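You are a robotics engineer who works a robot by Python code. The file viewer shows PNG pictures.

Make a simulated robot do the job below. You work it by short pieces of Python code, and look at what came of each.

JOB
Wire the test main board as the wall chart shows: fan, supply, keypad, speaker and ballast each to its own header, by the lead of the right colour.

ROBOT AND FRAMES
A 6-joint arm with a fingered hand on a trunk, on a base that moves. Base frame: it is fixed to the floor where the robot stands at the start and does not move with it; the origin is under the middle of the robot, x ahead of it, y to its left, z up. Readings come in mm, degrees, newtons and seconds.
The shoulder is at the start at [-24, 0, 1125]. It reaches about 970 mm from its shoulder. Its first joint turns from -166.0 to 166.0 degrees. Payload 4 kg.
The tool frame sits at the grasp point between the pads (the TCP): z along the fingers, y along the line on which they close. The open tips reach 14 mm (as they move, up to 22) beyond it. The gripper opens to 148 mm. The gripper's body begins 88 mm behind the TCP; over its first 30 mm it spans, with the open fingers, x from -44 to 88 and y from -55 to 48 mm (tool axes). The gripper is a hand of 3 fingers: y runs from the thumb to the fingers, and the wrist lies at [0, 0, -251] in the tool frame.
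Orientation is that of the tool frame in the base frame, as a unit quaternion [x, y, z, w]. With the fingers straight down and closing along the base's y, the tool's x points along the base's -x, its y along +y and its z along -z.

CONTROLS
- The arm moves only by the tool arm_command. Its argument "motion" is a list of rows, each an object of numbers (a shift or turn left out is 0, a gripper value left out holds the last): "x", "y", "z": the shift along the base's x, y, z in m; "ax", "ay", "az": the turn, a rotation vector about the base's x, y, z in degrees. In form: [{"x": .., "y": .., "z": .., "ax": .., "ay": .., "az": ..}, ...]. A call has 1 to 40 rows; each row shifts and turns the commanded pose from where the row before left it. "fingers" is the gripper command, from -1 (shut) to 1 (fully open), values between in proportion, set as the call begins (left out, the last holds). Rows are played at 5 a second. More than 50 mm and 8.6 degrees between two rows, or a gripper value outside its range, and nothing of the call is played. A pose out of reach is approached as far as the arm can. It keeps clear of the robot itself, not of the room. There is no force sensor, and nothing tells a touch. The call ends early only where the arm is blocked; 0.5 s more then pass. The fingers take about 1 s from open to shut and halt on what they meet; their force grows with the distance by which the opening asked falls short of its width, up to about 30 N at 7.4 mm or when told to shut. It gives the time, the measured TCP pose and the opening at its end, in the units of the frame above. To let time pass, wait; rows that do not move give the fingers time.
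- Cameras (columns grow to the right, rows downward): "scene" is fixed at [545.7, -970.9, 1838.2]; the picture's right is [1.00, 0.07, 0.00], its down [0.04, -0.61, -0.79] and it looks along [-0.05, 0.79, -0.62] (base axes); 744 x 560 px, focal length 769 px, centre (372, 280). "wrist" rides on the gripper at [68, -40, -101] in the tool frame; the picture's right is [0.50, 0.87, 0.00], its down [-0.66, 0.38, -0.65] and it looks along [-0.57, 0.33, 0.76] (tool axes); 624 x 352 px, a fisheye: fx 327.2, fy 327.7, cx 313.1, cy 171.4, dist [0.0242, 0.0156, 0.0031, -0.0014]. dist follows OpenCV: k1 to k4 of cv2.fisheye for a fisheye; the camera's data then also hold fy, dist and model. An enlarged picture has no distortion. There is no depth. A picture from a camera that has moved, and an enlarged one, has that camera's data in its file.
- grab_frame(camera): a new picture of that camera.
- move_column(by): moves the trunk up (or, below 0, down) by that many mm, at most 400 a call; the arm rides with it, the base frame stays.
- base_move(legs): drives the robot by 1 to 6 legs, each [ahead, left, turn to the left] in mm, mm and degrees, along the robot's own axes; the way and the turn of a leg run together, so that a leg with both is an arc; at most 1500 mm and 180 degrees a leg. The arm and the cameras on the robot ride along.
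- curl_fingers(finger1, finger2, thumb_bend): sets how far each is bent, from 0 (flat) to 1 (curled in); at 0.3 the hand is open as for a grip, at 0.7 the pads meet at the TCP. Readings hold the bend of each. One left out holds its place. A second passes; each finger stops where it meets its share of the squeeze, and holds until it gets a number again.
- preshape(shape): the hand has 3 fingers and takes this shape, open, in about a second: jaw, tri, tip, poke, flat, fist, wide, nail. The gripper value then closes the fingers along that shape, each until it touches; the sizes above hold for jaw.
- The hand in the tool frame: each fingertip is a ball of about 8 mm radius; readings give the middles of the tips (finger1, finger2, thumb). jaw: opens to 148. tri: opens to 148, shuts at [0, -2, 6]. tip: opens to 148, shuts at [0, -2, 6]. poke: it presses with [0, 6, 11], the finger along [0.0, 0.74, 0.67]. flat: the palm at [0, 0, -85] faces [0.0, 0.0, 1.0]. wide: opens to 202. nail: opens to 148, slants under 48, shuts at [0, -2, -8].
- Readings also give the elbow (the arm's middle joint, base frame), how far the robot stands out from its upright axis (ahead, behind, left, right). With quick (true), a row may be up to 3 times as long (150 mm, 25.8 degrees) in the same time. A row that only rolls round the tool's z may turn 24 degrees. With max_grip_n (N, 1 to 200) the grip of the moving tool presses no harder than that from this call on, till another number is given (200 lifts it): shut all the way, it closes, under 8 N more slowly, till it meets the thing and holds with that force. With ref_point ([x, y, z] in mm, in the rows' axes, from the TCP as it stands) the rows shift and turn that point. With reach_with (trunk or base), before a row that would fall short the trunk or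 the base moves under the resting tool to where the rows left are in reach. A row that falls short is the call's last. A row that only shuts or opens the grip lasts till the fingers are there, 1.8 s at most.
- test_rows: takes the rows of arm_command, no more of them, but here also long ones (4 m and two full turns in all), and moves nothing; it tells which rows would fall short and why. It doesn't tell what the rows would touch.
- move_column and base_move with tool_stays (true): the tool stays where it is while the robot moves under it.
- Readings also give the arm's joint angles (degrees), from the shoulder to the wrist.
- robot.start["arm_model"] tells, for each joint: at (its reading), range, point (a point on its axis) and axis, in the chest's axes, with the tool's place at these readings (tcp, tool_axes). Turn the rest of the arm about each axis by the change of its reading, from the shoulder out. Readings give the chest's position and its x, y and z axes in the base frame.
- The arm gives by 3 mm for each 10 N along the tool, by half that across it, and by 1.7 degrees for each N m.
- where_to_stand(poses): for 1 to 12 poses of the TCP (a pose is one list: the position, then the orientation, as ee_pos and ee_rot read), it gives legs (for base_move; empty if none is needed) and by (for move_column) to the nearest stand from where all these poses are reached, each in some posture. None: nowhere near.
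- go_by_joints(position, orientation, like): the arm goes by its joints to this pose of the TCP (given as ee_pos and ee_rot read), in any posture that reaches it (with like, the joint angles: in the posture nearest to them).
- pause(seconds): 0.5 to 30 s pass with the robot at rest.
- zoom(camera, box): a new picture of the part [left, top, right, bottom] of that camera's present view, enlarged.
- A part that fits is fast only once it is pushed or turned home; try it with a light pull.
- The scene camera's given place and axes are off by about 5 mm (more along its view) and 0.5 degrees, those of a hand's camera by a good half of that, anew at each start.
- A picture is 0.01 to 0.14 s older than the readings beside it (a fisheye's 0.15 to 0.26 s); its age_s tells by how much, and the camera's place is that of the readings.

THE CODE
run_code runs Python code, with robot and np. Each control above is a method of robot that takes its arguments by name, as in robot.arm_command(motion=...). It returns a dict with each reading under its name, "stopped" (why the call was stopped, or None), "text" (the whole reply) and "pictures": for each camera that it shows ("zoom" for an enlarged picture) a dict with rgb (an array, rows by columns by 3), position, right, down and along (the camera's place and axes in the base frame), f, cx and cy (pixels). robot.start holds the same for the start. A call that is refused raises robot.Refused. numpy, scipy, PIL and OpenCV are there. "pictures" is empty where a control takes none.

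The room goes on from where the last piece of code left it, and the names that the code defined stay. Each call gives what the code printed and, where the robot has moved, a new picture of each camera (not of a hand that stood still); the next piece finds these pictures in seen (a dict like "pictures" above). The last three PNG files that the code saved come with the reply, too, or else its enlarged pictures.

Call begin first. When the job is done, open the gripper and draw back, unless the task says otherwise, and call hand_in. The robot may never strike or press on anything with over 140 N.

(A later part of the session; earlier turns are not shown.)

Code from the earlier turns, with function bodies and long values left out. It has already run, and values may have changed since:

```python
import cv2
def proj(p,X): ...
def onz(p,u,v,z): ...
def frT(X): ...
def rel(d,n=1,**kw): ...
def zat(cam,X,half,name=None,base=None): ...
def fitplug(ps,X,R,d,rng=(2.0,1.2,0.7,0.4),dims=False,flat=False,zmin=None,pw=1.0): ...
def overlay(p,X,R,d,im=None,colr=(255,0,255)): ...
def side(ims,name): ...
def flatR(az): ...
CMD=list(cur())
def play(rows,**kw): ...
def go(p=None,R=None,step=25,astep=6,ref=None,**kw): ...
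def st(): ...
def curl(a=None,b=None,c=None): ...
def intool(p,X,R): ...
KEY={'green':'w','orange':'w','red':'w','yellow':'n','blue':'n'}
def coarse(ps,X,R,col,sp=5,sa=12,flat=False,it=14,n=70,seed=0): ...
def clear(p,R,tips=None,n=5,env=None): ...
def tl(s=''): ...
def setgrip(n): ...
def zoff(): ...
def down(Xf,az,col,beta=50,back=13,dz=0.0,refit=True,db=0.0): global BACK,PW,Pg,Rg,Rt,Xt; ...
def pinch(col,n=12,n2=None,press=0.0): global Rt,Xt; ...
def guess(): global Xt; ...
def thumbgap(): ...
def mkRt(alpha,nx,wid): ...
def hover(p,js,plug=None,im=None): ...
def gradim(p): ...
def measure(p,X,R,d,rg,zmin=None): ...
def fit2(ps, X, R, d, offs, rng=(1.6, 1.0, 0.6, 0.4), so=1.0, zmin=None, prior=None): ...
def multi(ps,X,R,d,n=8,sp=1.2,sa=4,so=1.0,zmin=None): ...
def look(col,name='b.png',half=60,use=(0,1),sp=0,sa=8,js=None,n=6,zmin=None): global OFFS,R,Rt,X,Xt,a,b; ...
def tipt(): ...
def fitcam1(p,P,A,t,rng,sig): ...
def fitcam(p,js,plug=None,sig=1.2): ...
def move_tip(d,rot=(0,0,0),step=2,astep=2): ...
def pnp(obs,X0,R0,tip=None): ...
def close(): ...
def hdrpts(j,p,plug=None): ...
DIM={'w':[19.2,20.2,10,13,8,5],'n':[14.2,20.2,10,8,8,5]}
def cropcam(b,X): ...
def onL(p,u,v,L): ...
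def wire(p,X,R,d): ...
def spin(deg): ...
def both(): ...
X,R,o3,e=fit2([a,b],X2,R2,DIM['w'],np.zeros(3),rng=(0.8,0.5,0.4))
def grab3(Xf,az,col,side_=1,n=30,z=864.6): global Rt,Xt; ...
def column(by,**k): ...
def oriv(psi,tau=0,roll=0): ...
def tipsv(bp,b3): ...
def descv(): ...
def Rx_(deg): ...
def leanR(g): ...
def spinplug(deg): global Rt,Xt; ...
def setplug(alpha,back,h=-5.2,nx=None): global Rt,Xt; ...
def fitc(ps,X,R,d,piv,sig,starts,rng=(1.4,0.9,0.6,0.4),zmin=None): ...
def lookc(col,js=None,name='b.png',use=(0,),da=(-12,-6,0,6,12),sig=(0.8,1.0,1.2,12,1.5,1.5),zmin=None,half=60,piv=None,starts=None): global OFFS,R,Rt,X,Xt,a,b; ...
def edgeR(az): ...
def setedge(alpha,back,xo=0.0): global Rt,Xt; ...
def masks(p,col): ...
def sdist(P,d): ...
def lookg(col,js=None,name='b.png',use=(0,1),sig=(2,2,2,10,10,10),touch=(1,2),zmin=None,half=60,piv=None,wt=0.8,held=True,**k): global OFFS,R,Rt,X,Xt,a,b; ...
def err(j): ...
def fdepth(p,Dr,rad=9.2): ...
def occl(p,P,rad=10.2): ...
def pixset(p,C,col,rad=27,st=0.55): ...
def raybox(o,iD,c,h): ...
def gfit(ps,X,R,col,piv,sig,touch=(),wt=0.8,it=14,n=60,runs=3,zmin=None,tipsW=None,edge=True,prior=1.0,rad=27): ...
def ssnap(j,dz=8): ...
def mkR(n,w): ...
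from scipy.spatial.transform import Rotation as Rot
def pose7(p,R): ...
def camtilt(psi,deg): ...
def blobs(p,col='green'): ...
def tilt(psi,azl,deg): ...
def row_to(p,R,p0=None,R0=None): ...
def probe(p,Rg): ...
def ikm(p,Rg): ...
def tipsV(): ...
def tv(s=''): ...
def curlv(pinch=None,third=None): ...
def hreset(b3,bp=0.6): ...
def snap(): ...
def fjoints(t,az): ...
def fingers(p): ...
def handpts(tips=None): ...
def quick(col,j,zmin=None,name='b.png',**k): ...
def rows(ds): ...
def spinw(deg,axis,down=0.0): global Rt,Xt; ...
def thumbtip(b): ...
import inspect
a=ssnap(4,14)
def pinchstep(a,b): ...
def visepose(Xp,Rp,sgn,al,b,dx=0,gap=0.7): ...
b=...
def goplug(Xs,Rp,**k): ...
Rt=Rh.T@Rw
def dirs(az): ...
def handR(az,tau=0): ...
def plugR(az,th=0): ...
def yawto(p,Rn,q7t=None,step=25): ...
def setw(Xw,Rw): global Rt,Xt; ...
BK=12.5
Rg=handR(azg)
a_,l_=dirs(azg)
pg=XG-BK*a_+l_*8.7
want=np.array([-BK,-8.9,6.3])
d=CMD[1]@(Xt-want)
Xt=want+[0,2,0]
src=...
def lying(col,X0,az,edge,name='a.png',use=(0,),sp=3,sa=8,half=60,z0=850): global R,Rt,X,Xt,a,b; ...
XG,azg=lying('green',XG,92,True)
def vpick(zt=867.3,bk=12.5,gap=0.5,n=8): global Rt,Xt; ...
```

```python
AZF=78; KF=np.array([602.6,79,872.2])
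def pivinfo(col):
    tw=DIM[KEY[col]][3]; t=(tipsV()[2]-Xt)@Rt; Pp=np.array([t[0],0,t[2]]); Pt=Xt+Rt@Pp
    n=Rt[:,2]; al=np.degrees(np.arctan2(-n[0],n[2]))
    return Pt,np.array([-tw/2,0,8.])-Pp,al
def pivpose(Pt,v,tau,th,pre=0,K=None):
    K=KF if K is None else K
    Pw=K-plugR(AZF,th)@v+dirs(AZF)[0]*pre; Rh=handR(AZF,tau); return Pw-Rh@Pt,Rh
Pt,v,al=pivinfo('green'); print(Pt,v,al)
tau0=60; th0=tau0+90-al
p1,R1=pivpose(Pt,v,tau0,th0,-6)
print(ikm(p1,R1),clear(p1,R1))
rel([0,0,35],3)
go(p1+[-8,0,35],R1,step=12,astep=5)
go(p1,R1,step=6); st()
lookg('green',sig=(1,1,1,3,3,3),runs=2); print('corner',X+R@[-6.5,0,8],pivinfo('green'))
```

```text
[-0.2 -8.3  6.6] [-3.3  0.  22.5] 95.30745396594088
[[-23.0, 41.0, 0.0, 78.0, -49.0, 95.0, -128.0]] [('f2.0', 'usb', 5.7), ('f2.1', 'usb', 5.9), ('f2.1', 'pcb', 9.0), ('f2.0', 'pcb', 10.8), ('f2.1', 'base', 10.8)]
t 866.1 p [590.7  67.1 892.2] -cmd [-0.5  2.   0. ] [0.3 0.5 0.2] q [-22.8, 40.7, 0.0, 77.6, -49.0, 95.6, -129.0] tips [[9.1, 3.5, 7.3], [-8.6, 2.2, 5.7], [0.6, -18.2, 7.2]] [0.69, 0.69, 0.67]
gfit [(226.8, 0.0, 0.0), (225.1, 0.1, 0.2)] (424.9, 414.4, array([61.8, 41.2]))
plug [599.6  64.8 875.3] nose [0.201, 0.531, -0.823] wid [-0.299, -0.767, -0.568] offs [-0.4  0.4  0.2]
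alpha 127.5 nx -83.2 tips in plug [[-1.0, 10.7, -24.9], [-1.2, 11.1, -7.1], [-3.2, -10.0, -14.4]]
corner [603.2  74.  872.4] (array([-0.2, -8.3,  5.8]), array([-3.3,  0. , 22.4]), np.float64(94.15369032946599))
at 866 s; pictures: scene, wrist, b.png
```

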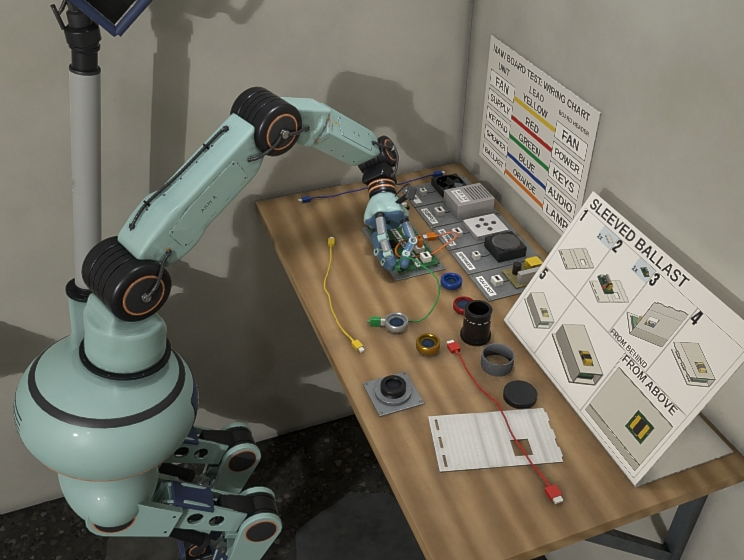

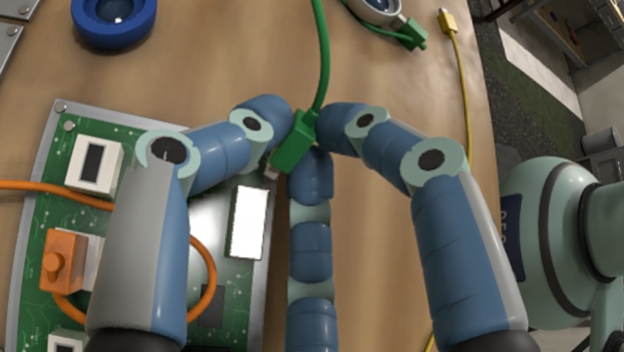

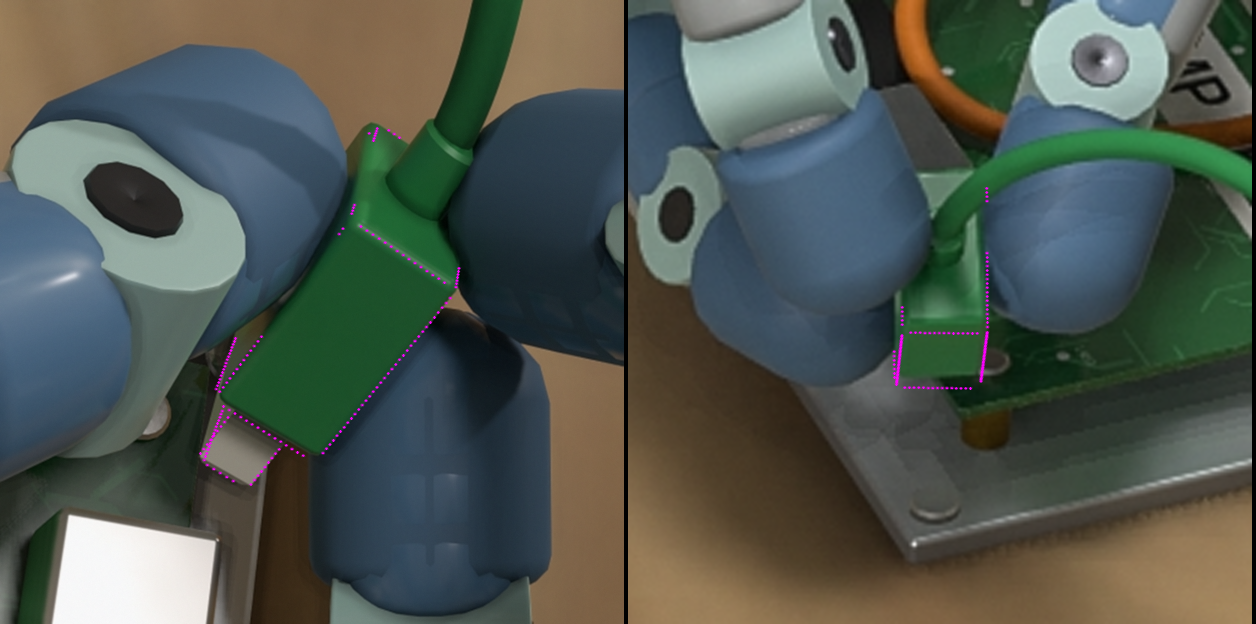

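```python
print(a['rgb'].shape, a['tool'][0]-CMD[0])
print(onz(a,218,540,875.2),onz(a,63,511,875.2),onz(a,228,472,872.4),onz(a,228,472,874.4))
```

```text
(624, 624, 3) [-0.6  1.1  0. ]
[603.4  80.  875.2] [616.2  79.8 875.2] [602.4  73.3 872.4] [603.   73.9 874.4]
at 866 s; pictures: none, as the robot has not moved
```

```python
KF=np.array([605.4,80,872.0])
def pivrows(Pt,v,tau0,th0,tau1,th1,s0,s1,n,pre=1.5):
    out=[]; p0,R0=CMD[0].copy(),CMD[1].copy()
    for s in np.linspace(s0,s1,n+1)[1:]:
        p,Rh=pivpose(Pt,v,tau0+(tau1-tau0)*s,th0+(th1-th0)*s,pre)
        d=frT(p-p0)/1000; w=frT(np.degrees(Rot.from_matrix(Rh@R0.T).as_rotvec()))
        out.append(dict(zip(('x','y','z','ax','ay','az'),map(float,np.r_[d,w])))); p0,R0=p,Rh
    return out
setgrip(6)
go(*pivpose(Pt,v,tau0,th0,-3),step=3); go(*pivpose(Pt,v,tau0,th0,1),step=2)
ims=[snap()]; ims2=[]
def sbox(): 
    b_=zat('scene',KF,62); u,v_=proj(b_,KF+[0,-10,8])[0].astype(int); return cv2.resize(b_['rgb'][v_-75:v_+75,u-60:u+60],None,fx=2.5,fy=2.5,interpolation=cv2.INTER_CUBIC)
ims2.append(sbox())
play(pivrows(Pt,v,tau0,th0,0,88,0,0.33,6)); ims.append(snap()); ims2.append(sbox()); st()
side(ims,'a.png'); side(ims2,'b.png')
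```

```text
t 870.5 p [595.8  77.  897.5] -cmd [-0.1  1.8  1.1] [0.3 0.3 0.3] q [-19.4, 31.4, 0.0, 82.1, -37.3, 82.0, -134.9] tips [[9.9, 5.9, 7.4], [-8.8, 5.4, 5.3], [0.1, -16.8, 8.3]] [0.68, 0.68, 0.67]
at 870 s; pictures: scene, wrist, a.png, b.png
```

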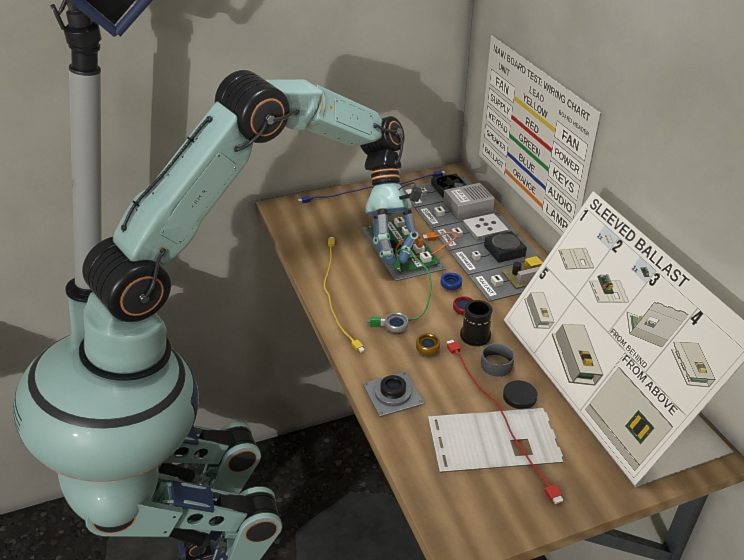

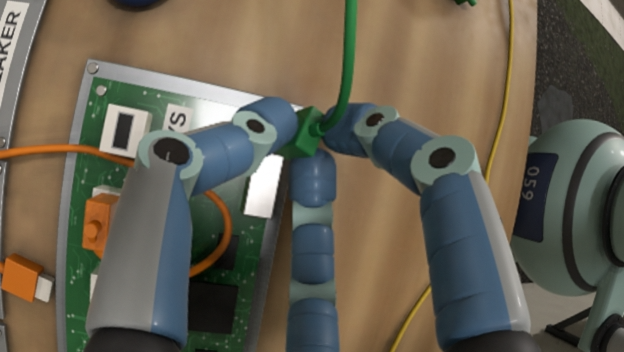

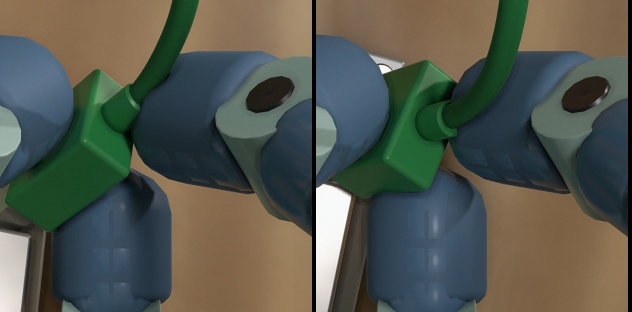

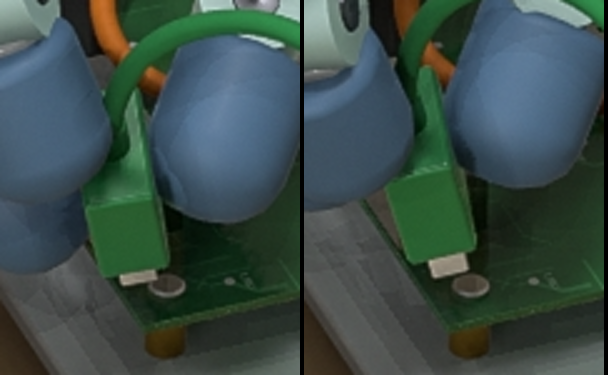

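```python
play(pivrows(Pt,v,tau0,th0,0,88,0.33,0.66,6)); ims=[snap()]; ims2=[sbox()]
play(pivrows(Pt,v,tau0,th0,0,88,0.66,1,6)); ims.append(snap()); ims2.append(sbox()); st()
side(ims+ims2,'a.png')
go(CMD[0]-dirs(AZF)[0]*4,None); rel([0,0,15],2)
Rt=np.eye(3); Xt=Pt-Rt@(np.array([-6.5,0,8])-v)
lookg('green',sig=(2,1.5,2,6,6,6),runs=3); print(Xt)
```

```text
t 874.2 p [594.6  80.4 902. ] -cmd [-2.1  1.4  1. ] [0.2 0.2 0.2] q [-3.8, 17.8, 0.0, 94.0, -0.8, 57.1, -164.4] tips [[9.6, 6.0, 7.1], [-6.9, 5.6, 6.0], [0.7, -16.2, 7.8]] [0.67, 0.7, 0.67]
gfit [(221.3, 0.0, 0.0), (218.9, 0.2, 1.4), (218.7, 0.2, 0.2)] (477.6, 478.2, array([23. , 55.8]))
plug [603.5  75.1 888.8] nose [0.193, 0.165, -0.967] wid [0.031, -0.986, -0.162] offs [-0.5  0.2 -0. ]
alpha 9.3 nx -11.5 tips in plug [[1.0, 11.9, -24.1], [-17.2, 7.3, -21.5], [-3.5, -9.4, -17.9]]
[ 1.5 -9.  27.8]
at 876 s; pictures: scene, wrist, a.png, b.png
```

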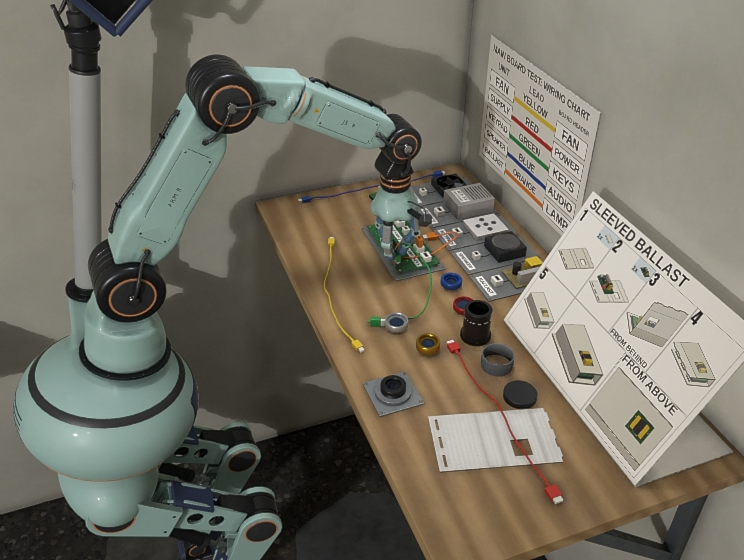

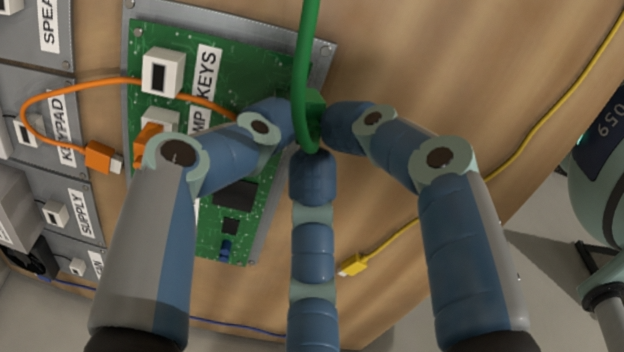

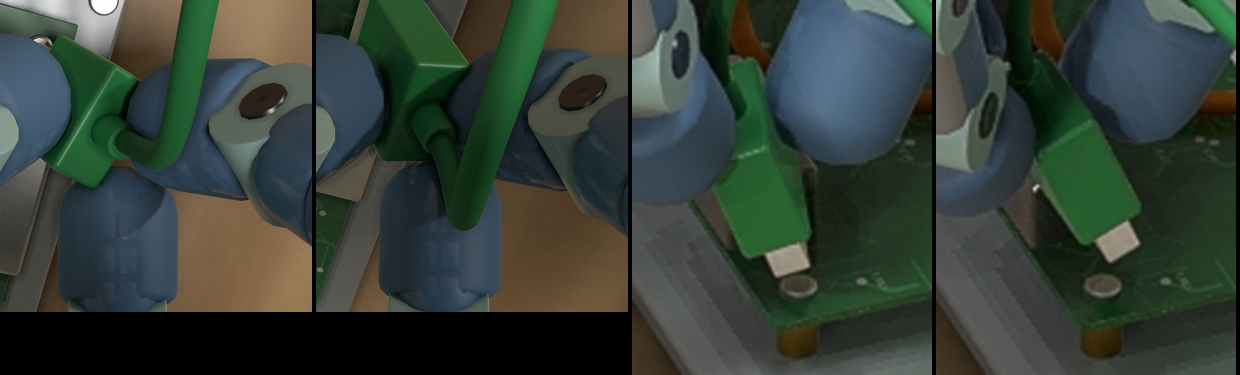

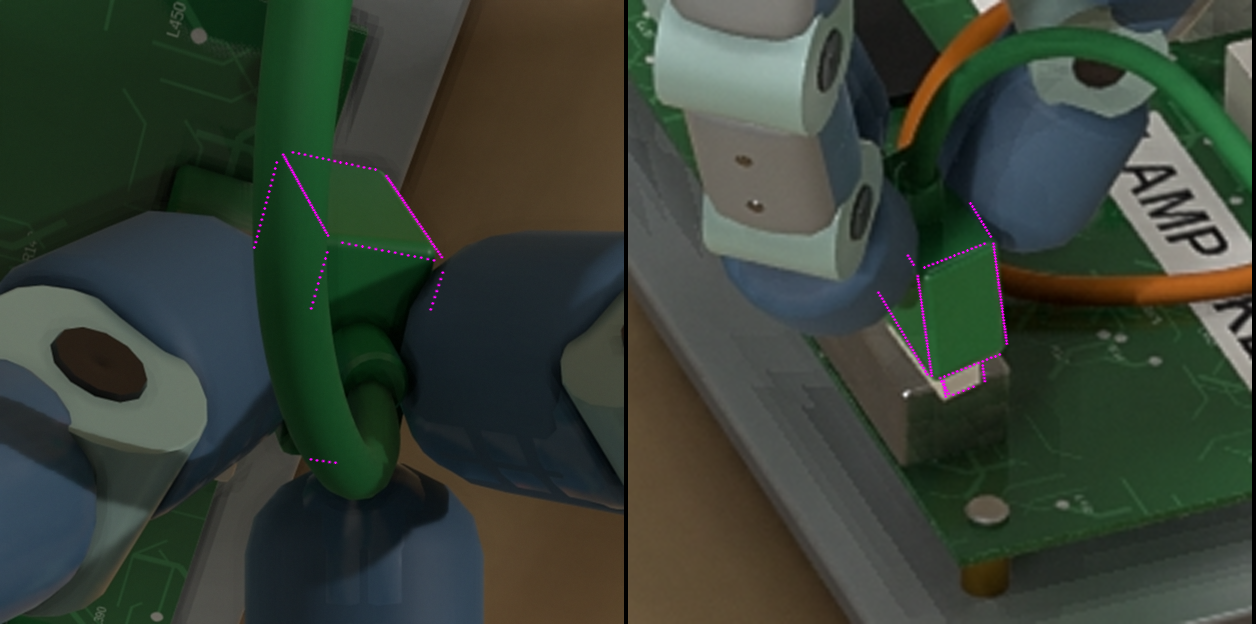

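```python
Rp=plugR(86,76)
goplug(np.array([609,92,875.2+3])-Rp@[6.5,0,8],Rp,step=4,astep=3); st(); print(ikm(*CMD))
def sat(Xc):
    b_=zat('scene',Xc,62); u,v_=proj(b_,np.array(Xc,float))[0].astype(int); return cv2.resize(b_['rgb'][v_-75:v_+75,u-60:u+60],None,fx=2.5,fy=2.5,interpolation=cv2.INTER_CUBIC)
ims=[sat([607,92,888])]
for k in range(3):
    rel([0,0,-4],2); ims.append(sat([607,92,888]))
st(); side(ims,'a.png')
Xt=Xt-Rt[:,2]*7
lookg('green',sig=(2,1.5,2,6,6,6),runs=3); print(Xt)
```

```text
t 877.7 p [606.4  98.7 918. ] -cmd [-0.1  1.2  1.3] [ 0.1 -0.1  0.7] q [-3.0, 25.6, 0.0, 78.7, 5.3, 75.3, -164.6] tips [[9.6, 6.0, 7.1], [-9.3, 5.4, 5.7], [-0.2, -14.4, 8.1]] [0.67, 0.69, 0.69]
[[-3.0, 26.0, 0.0, 79.0, 5.0, 75.0, -164.0]]
t 879.9 p [605.5  97.9 905.8] -cmd [-1.   0.4  1.1] [ 0.1 -0.2  0.7] q [-3.0, 26.2, 0.0, 79.7, 5.4, 73.7, -164.8] tips [[9.6, 6.0, 7.1], [-9.3, 5.4, 5.7], [0.1, -14.2, 8.0]] [0.68, 0.69, 0.69]
gfit [(169.7, 0.0, 0.0), (154.6, 5.5, 17.3), (153.6, 4.6, 16.3)] (366.7, 350.0, array([20.5, 47.5]))
plug [607.8  99.3 883. ] nose [-0.142, 0.433, -0.89] wid [-0.247, -0.886, -0.391] offs [-0.6  0.5  0.3]
alpha -3.3 nx -20.2 tips in plug [[3.8, 13.6, -16.3], [-14.4, 11.5, -11.1], [-3.5, -7.3, -13.2]]
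[-0.6 -6.4 21.4]
at 880 s; pictures: scene, wrist, a.png, b.png
```

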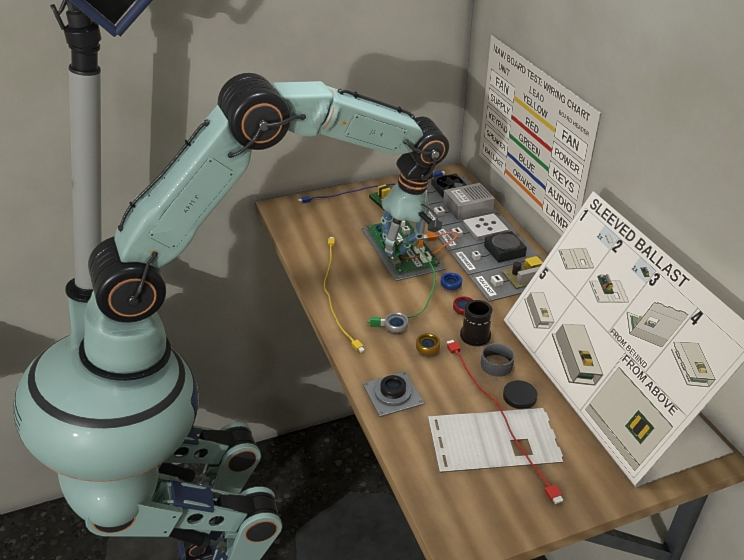

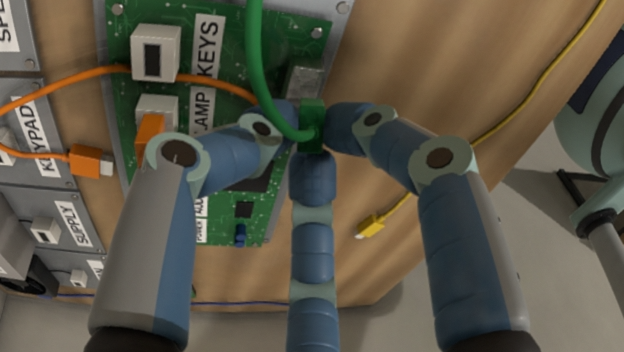

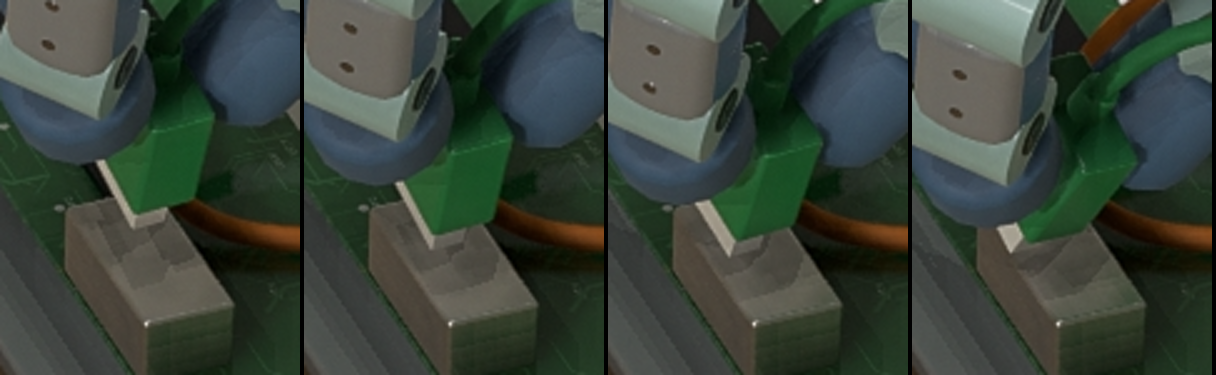

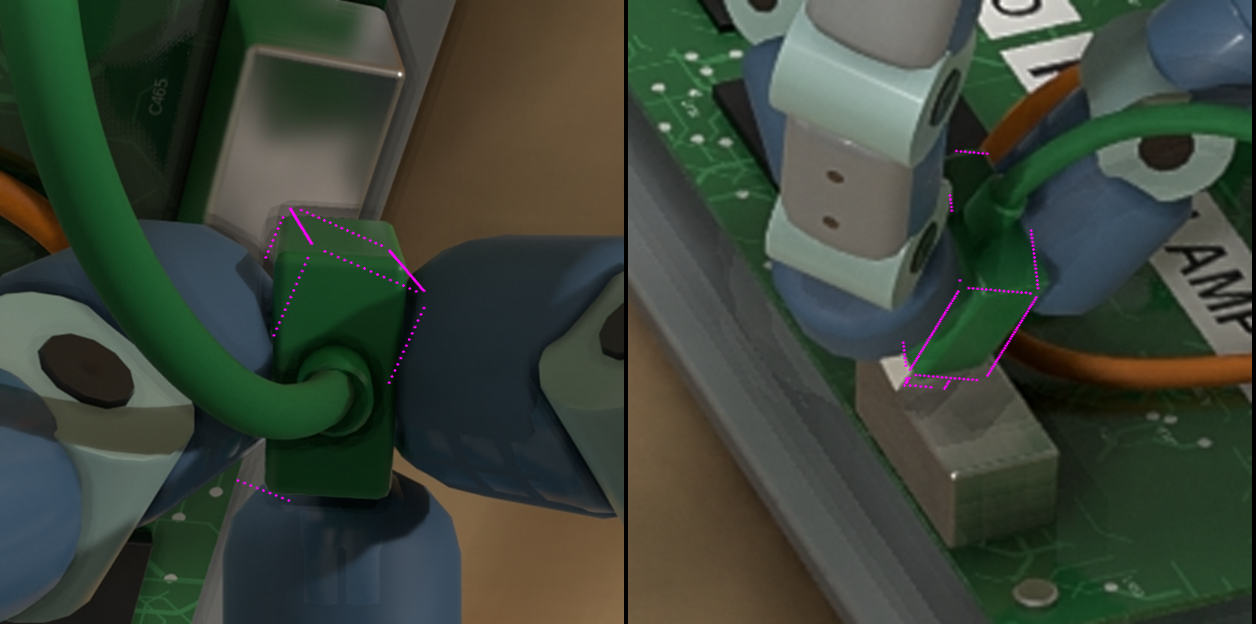

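```python
rel([0,0,14],3); st()
best=[]
Rt=Rot.from_euler('z',-22,degrees=True).as_matrix()@Rot.from_euler('y',-18,degrees=True).as_matrix()
Xt=np.array([2,-5,8.])+Rt[:,2]*14
lookg('green',sig=(2,2,2,8,8,12),runs=4); print(Xt,Rt)
```

```text
t 880.8 p [606.   98.7 918.1] -cmd [-0.6  1.2 -0.6] [ 0.1 -0.2  0.7] q [-3.0, 25.4, 0.0, 78.8, 5.3, 75.4, -164.6] tips [[9.6, 6.0, 7.1], [-9.3, 5.4, 5.7], [0.1, -14.2, 8.0]] [0.68, 0.69, 0.69]
gfit [(173.2, 0.0, 0.0), (173.0, 0.2, 0.4), (173.0, 0.1, 0.5), (168.1, 3.1, 5.7)] (387.5, 356.0, array([27.8, 40.6]))
plug [607.3 102.3 898.1] nose [-0.047, 0.595, -0.803] wid [-0.202, -0.793, -0.575] offs [ 0.2 -0.2 -0.2]
alpha -1.5 nx -32.1 tips in plug [[2.7, 11.6, -17.7], [-13.9, 8.7, -8.8], [-2.3, -9.5, -12.3]]
[-3.4 -4.8 20.1] [[ 0.8  0.1 -0.5]
 [-0.1  1.   0. ]
 [ 0.5  0.   0.8]]
at 881 s; pictures: scene, wrist, b.png
```

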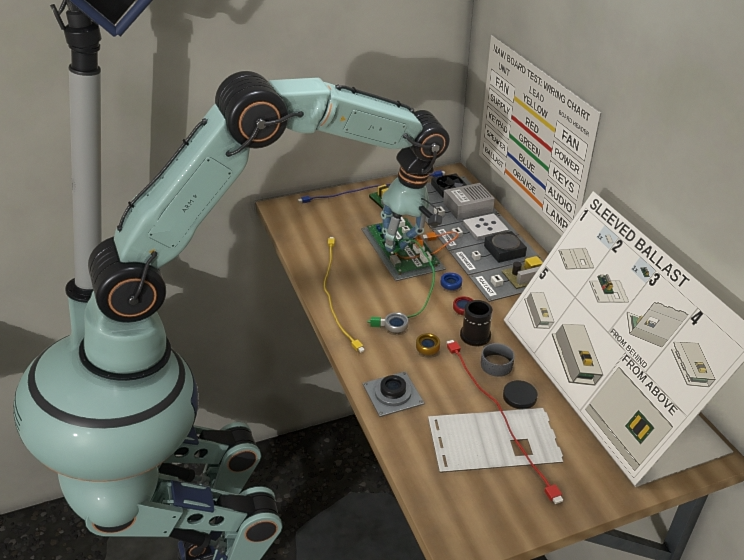

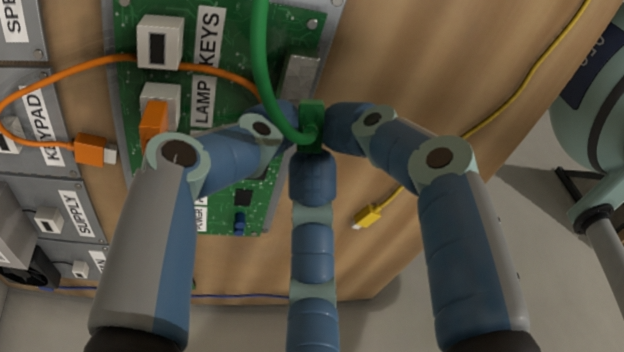

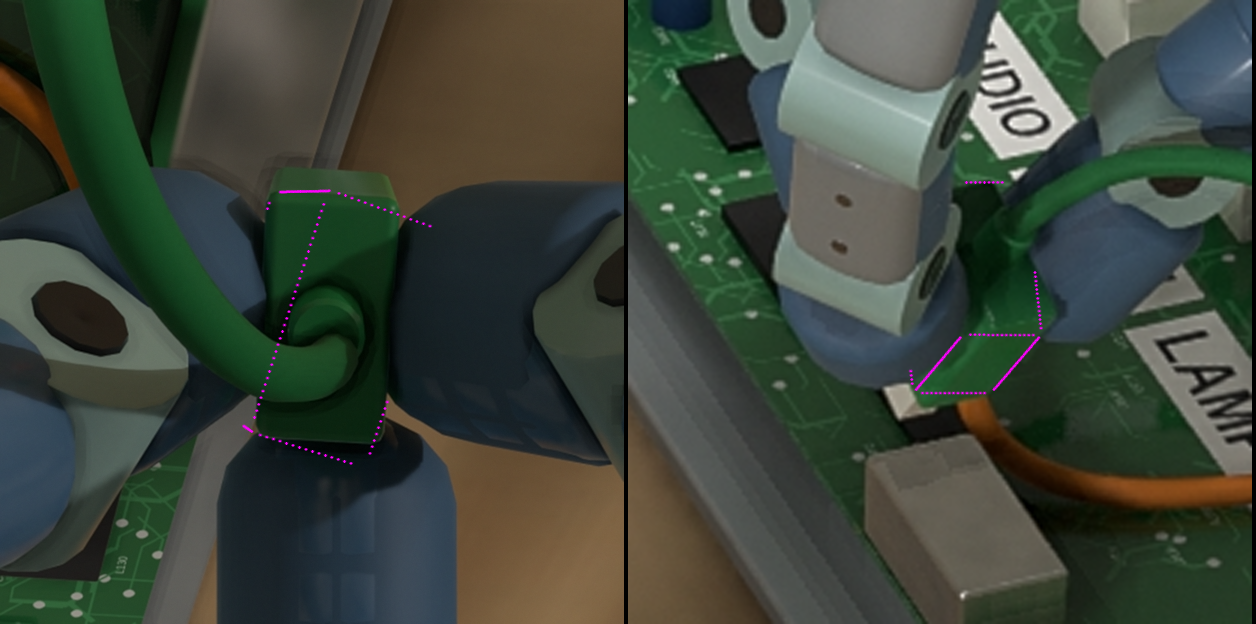

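```python
y_=np.array([0.5,0.866,0]); z_=np.array([-0.42,0.24,0.87]); z_-=y_*(y_@z_); z_/=np.linalg.norm(z_)
Rt=np.stack([np.cross(y_,z_),y_,z_],1); Xt=np.array([4.5,-4,7.5])+z_*13
lookg('green',sig=(2,2,2,6,6,6),runs=4); print(Xt,Rt)
```

```text
gfit [(191.1, 0.0, 0.0), (190.1, 0.2, 0.4), (188.2, 0.3, 0.7), (183.3, 2.0, 6.4)] (363.6, 355.7, array([43.1, 43.1]))
plug [605.3 102.1 896.7] nose [-0.205, 0.565, -0.799] wid [0.054, -0.808, -0.586] offs [0.  0.2 0.3]
alpha -10.8 nx -27.5 tips in plug [[-1.0, 12.7, -16.9], [-16.4, 4.4, -9.5], [-0.5, -9.6, -15.1]]
[-2.6 -3.2 21.8] [[ 0.8  0.4 -0.5]
 [-0.4  0.9  0.2]
 [ 0.5  0.   0.9]]
at 881 s; pictures: b.png
```

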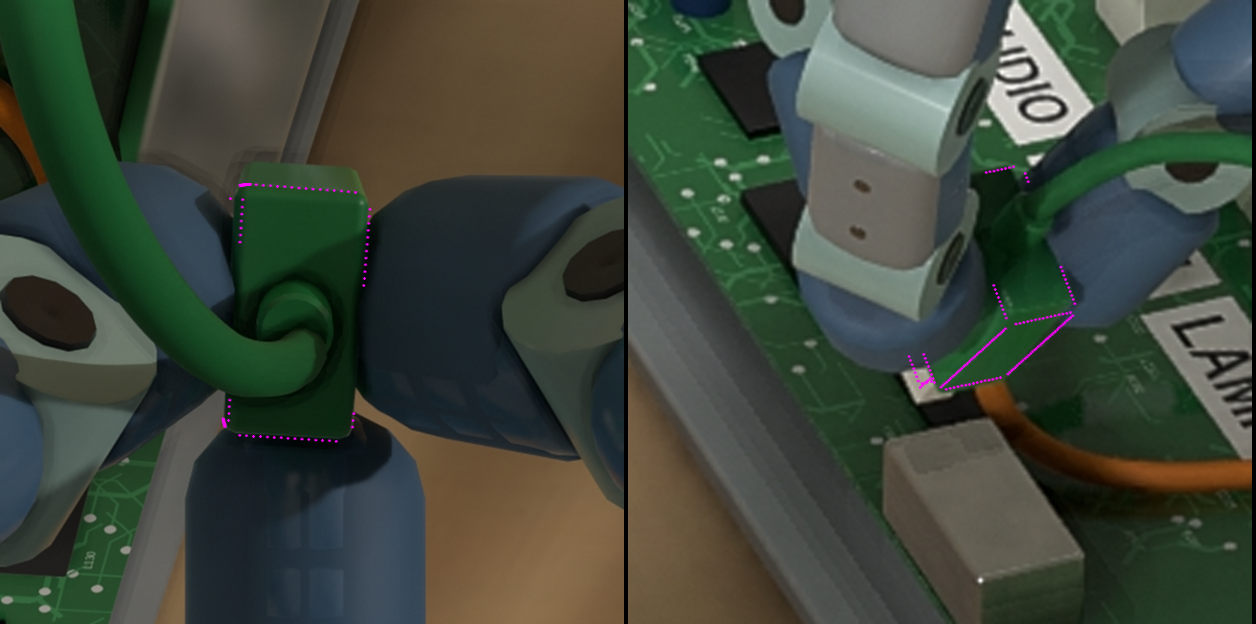

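```python
AZF=90; KF=np.array([607.5,80,872.0])
Pp=np.array([-0.7,0,-16]); Pt=Xt+Rt@Pp; v=np.array([-6.5,0,8])-Pp
# hand orientation: vertical-ish with the plug's plane square to the wall
ang=np.degrees(np.arctan2(Rt[2,0],Rt[2,2])); print(ang)
Rh=plugR(90,90-ang)@Rt.T; print(Rh,ikm(np.array([605,65,900.]),Rh))
def tgt(th,pre): return KF-plugR(90,th)@v+np.array([0,pre,0])
go(tgt(90-ang,-8)+[0,0,16],Rh,ref=Pt,step=6,astep=4)
go(tgt(90-ang,-5),Rh,ref=Pt,step=4); ims=[sbox()]
lookg('green',sig=(1.5,1.5,1.5,4,4,4),runs=2); print('corner',X+R@[-6.5,0,8]); 
```

```text
29.29695208505989
[[-0.4 -0.9 -0. ]
 [-0.9  0.4 -0. ]
 [ 0.   0.  -1. ]] [[-2.0, 21.0, 0.0, 90.0, -0.0, 61.0, -154.0]]
gfit [(234.6, 0.0, 0.0), (232.6, 0.1, 0.2)] (475.2, 453.2, array([62.9, 37.9]))
plug [606.4  68.2 875.8] nose [-0.016, 0.482, -0.876] wid [-0.001, -0.876, -0.482] offs [-0.2 -0.2 -0.4]
alpha -11.0 nx -26.6 tips in plug [[-0.9, 12.7, -18.1], [-16.4, 4.5, -10.9], [-0.6, -9.6, -16.5]]
corner [606.2  77.7 872. ]
at 884 s; pictures: scene, wrist, b.png
```

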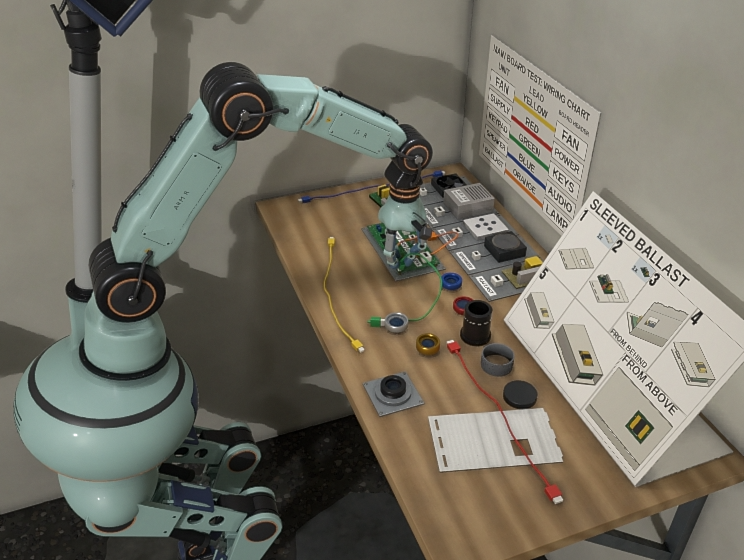

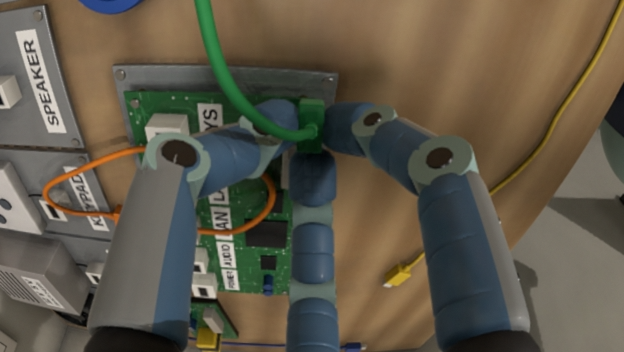

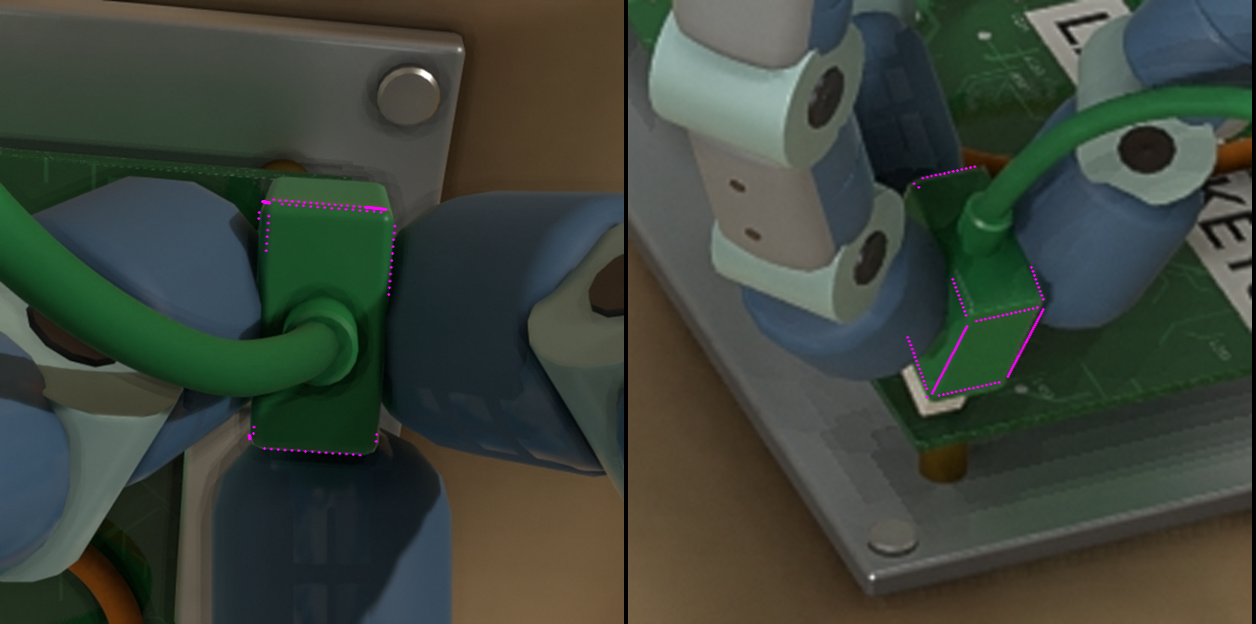

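```python
ims=[];ims2=[]
for th in (70,80,91):
    go(tgt(th,0.5)-[0,0,0.7],Rh,ref=Pt,step=2); ims.append(sbox()); ims2.append(snap())
st(); side(ims+ims2[-1:],'a.png')
rel([0,-3,0]); rel([0,0,16],3)
Rt=Rh.T@plugR(90,90); Xt=Pt-Rt@Pp
lookg('green',sig=(1.5,1.5,2,5,6,5),runs=3); print(Xt,Rt)
```

```text
t 887.3 p [603.4  83.7 903.6] -cmd [-1.1  2.4  0.6] [0.2 0.2 0.4] q [-4.0, 20.2, 0.0, 89.6, -0.6, 61.4, -152.6] tips [[9.6, 6.0, 7.1], [-9.3, 5.4, 5.7], [0.1, -14.2, 8.0]] [0.68, 0.69, 0.69]
gfit [(290.6, 0.0, 0.0), (289.3, 0.2, 0.9), (289.1, 0.1, 0.1)] (582.5, 558.9, array([53.2, 72.3]))
plug [605.1  74.8 896.7] nose [-0.097, 0.034, -0.995] wid [0.054, -0.998, -0.04] offs [-0.4  0.1 -0.2]
alpha -3.6 nx -0.5 tips in plug [[-0.9, 12.6, -16.1], [-17.5, 3.6, -17.4], [-0.2, -9.7, -16.4]]
[ 4.6 -4.6 23.9] [[ 0.9  0.5 -0. ]
 [-0.4  0.9  0.1]
 [ 0.  -0.1  1. ]]
at 889 s; pictures: scene, wrist, a.png, b.png
```

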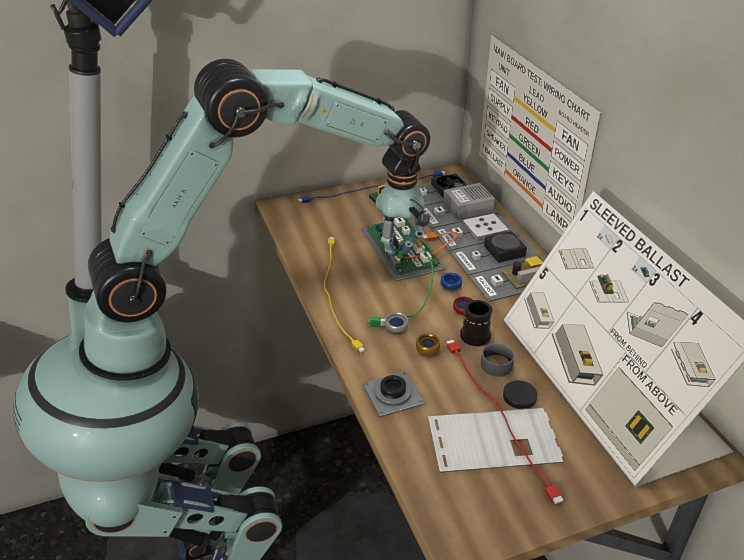

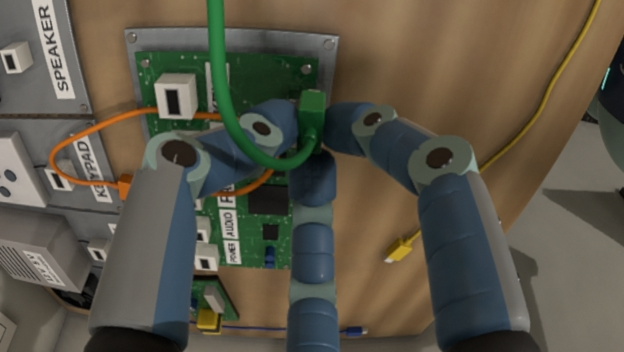

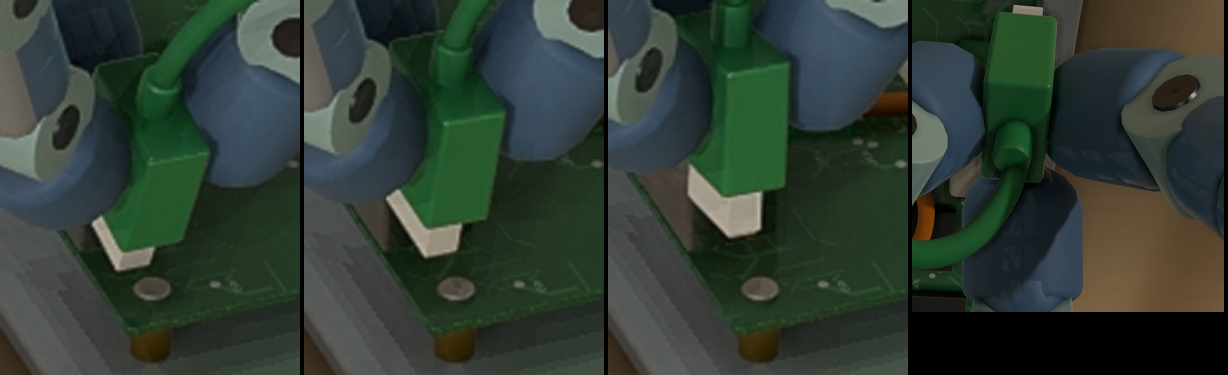

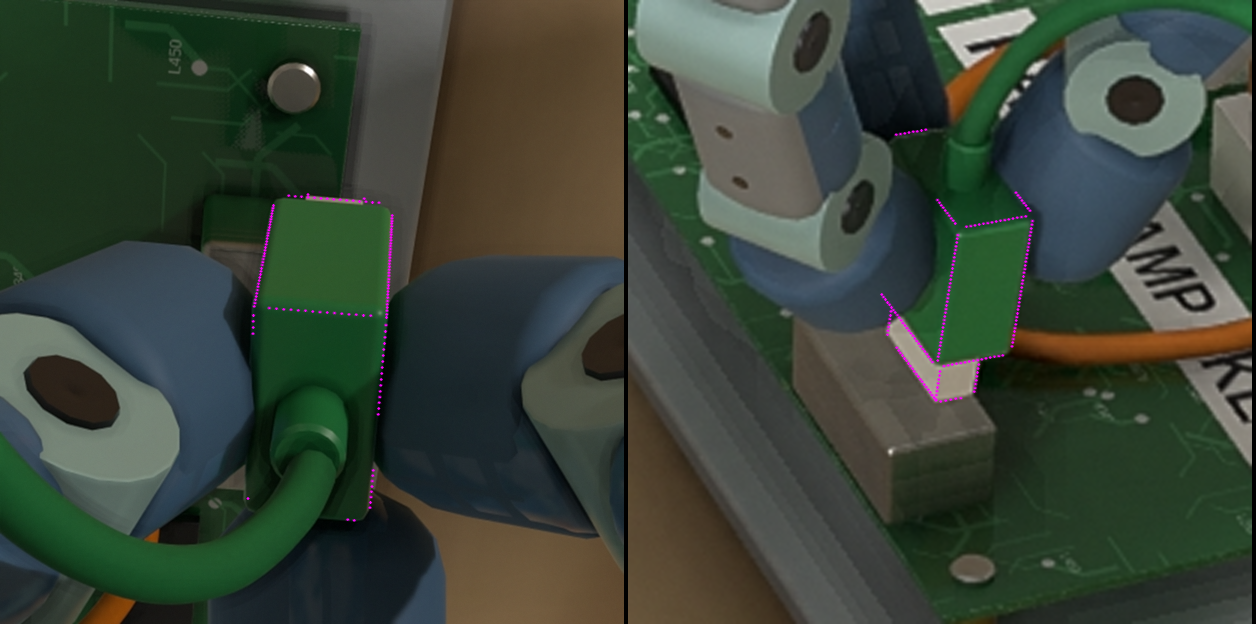

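```python
setgrip(20); curl(None,0.70,0.75); st()
lookg('green',sig=(1.5,1.5,1.5,4,5,6),runs=2); print(Xt,Rt)
```

```text
t 889.9 p [603.6  80.  918.8] -cmd [-0.9  1.7 -0.2] [0.2 0.2 0.4] q [-3.6, 19.3, 0.0, 88.4, -0.5, 63.6, -153.0] tips [[14.3, 9.0, 9.7], [-8.4, 4.2, 6.7], [0.0, -4.1, 3.3]] [0.64, 0.68, 0.71]
gfit [(203.7, 0.0, 0.0), (194.7, 2.5, 10.8)] (514.4, 505.5, array([19.3, 35.1]))
plug [600.7  71.5 893.3] nose [-0.142, -0.393, -0.909] wid [0.46, -0.839, 0.291] offs [-0.4  0.3  0.1]
alpha 4.0 nx 23.7 tips in plug [[1.1, 15.4, -13.1], [-7.8, -2.9, -24.6], [4.4, -1.6, -23.8]]
[ 8.1 -1.3 26. ] [[ 0.6  0.7  0.4]
 [-0.7  0.7 -0.1]
 [-0.3 -0.3  0.9]]
at 890 s; pictures: scene, wrist, b.png
```

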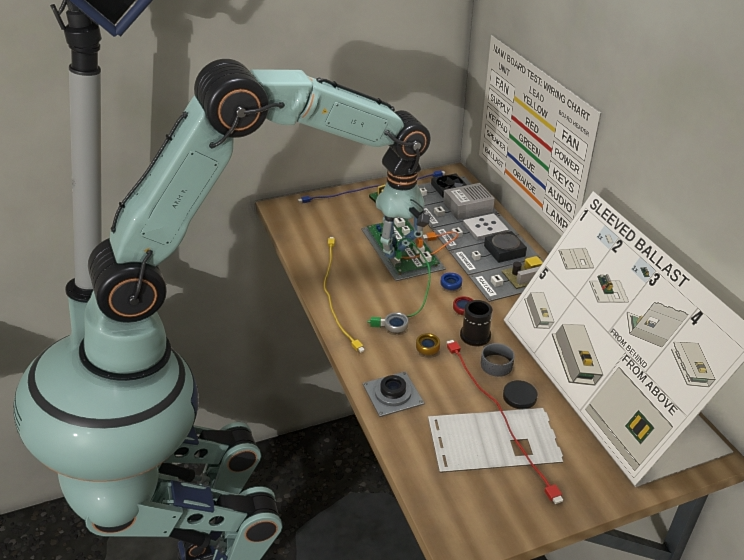

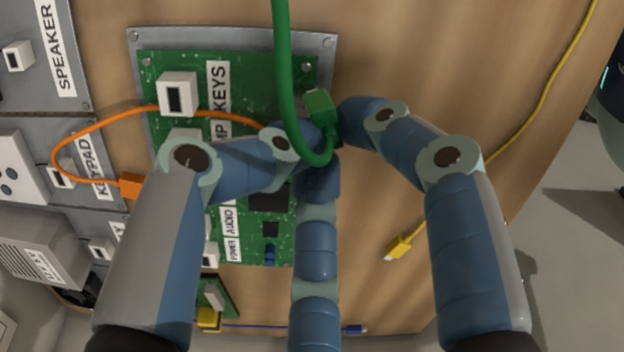

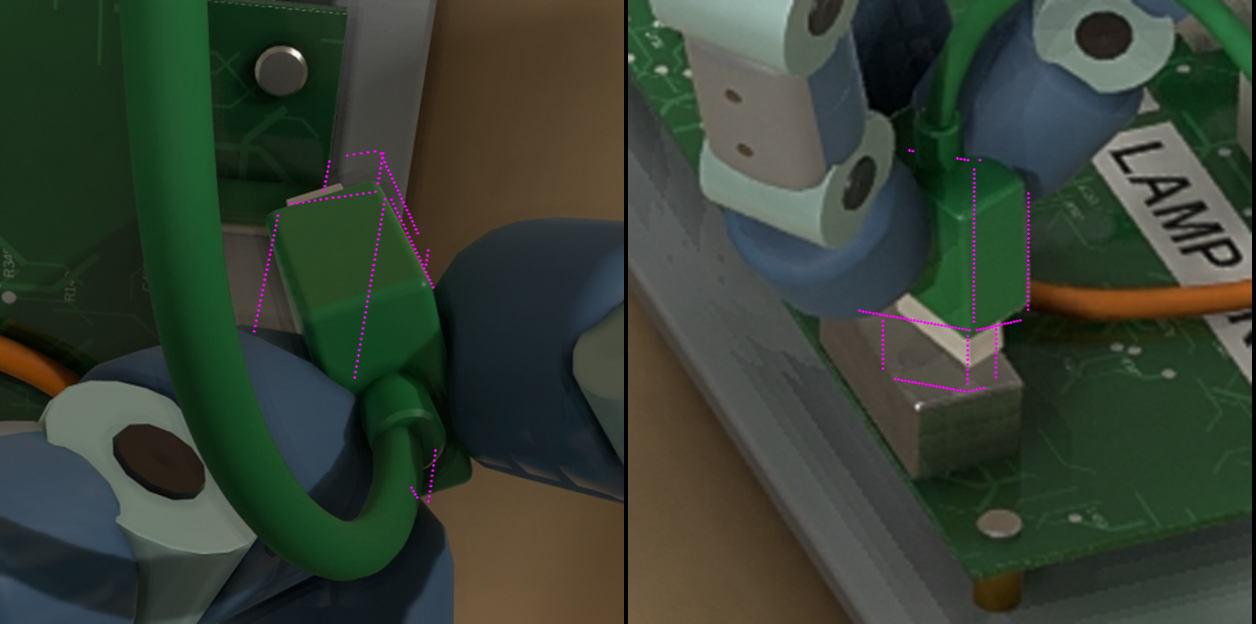

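```python
y_=np.array([0.78,0.6,0.15]); y_/=np.linalg.norm(y_); z_=np.array([-0.05,-0.15,1]); z_-=y_*(y_@z_); z_/=np.linalg.norm(z_)
Rt=np.stack([np.cross(y_,z_),y_,z_],1); Xt=np.array([5.5,2,7.5])+z_*16
lookg('green',sig=(2,2,2,6,6,6),runs=4); print(Xt,Rt)
```

```text
gfit [(242.0, 0.0, 0.0), (235.2, 0.5, 1.7), (225.5, 0.8, 1.9), (225.4, 0.8, 3.9)] (483.5, 478.2, array([38.7, 64. ]))
plug [602.1  72.2 896. ] nose [0.1, 0.033, -0.994] wid [0.37, -0.929, 0.007] offs [-0.6  0.5  0.3]
alpha 6.8 nx -4.9 tips in plug [[-2.5, 10.9, -15.4], [-14.9, -8.9, -15.8], [-3.0, -9.2, -19.0]]
[ 7.  -2.1 23.3] [[ 0.7  0.7 -0.1]
 [-0.7  0.7 -0.1]
 [-0.   0.1  1. ]]
at 890 s; pictures: b.png
```

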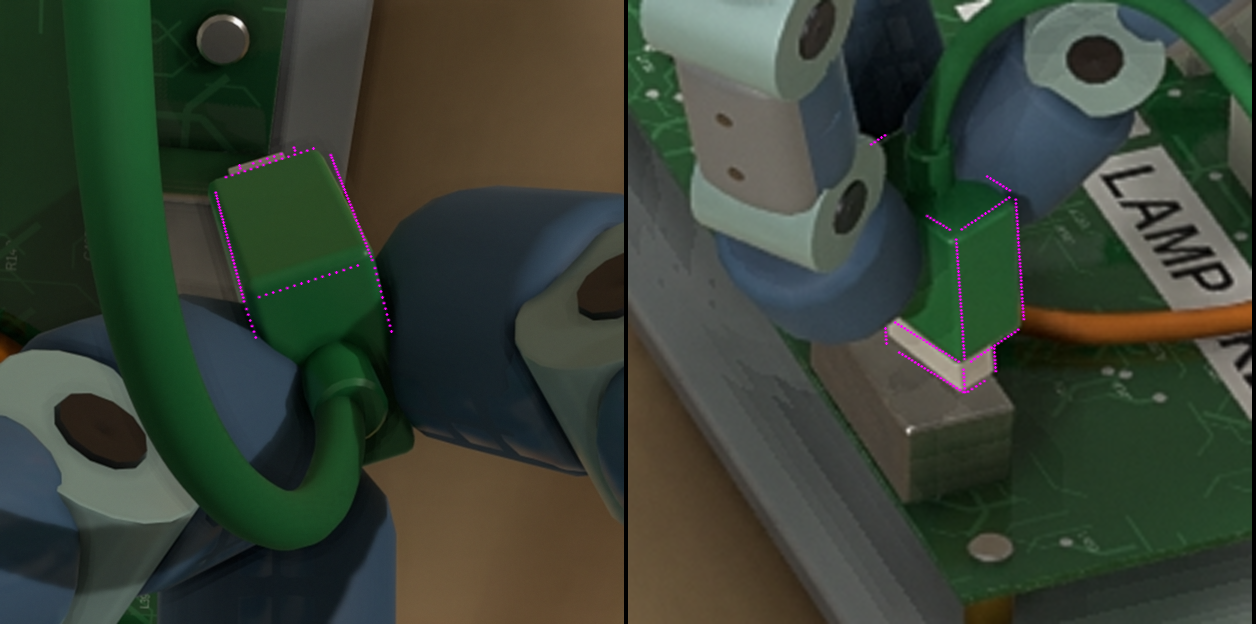

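```python
curl(0.69,None,0.695); st()
setgrip(26); curl(0.70,None,None); st()
lookg('green',sig=(2,2,1.5,5,6,8),runs=3); print(Xt,Rt)
```

```text
t 891.2 p [603.6  80.  918.8] -cmd [-0.9  1.7 -0.2] [0.2 0.2 0.4] q [-3.6, 19.3, 0.0, 88.4, -0.5, 63.6, -153.0] tips [[8.0, 6.9, 4.0], [-7.1, 4.2, 6.3], [-0.1, -11.3, 4.8]] [0.69, 0.7, 0.67]
t 892.9 p [603.6  80.  918.8] -cmd [-0.9  1.7 -0.2] [0.2 0.2 0.4] q [-3.6, 19.3, 0.0, 88.4, -0.5, 63.6, -153.0] tips [[9.9, 4.3, 9.5], [-7.4, 4.7, 6.0], [-0.2, -12.7, 6.0]] [0.67, 0.7, 0.68]
gfit [(228.3, 0.0, 0.0), (226.3, 1.6, 3.1), (219.6, 1.2, 3.8)] (538.8, 529.8, array([19. , 51.3]))
plug [604.7  72.6 892. ] nose [-0.366, -0.012, -0.93] wid [0.658, -0.71, -0.25] offs [ 0.2 -0.1 -0. ]
alpha -17.2 nx 8.2 tips in plug [[-10.2, 11.2, -13.6], [-17.9, -3.6, -19.2], [0.5, -2.8, -23.3]]
[ 5.5 -4.5 27.2] [[ 0.4  0.9  0.1]
 [-0.9  0.3  0.3]
 [ 0.2 -0.2  0.9]]
at 893 s; pictures: scene, wrist, b.png
```

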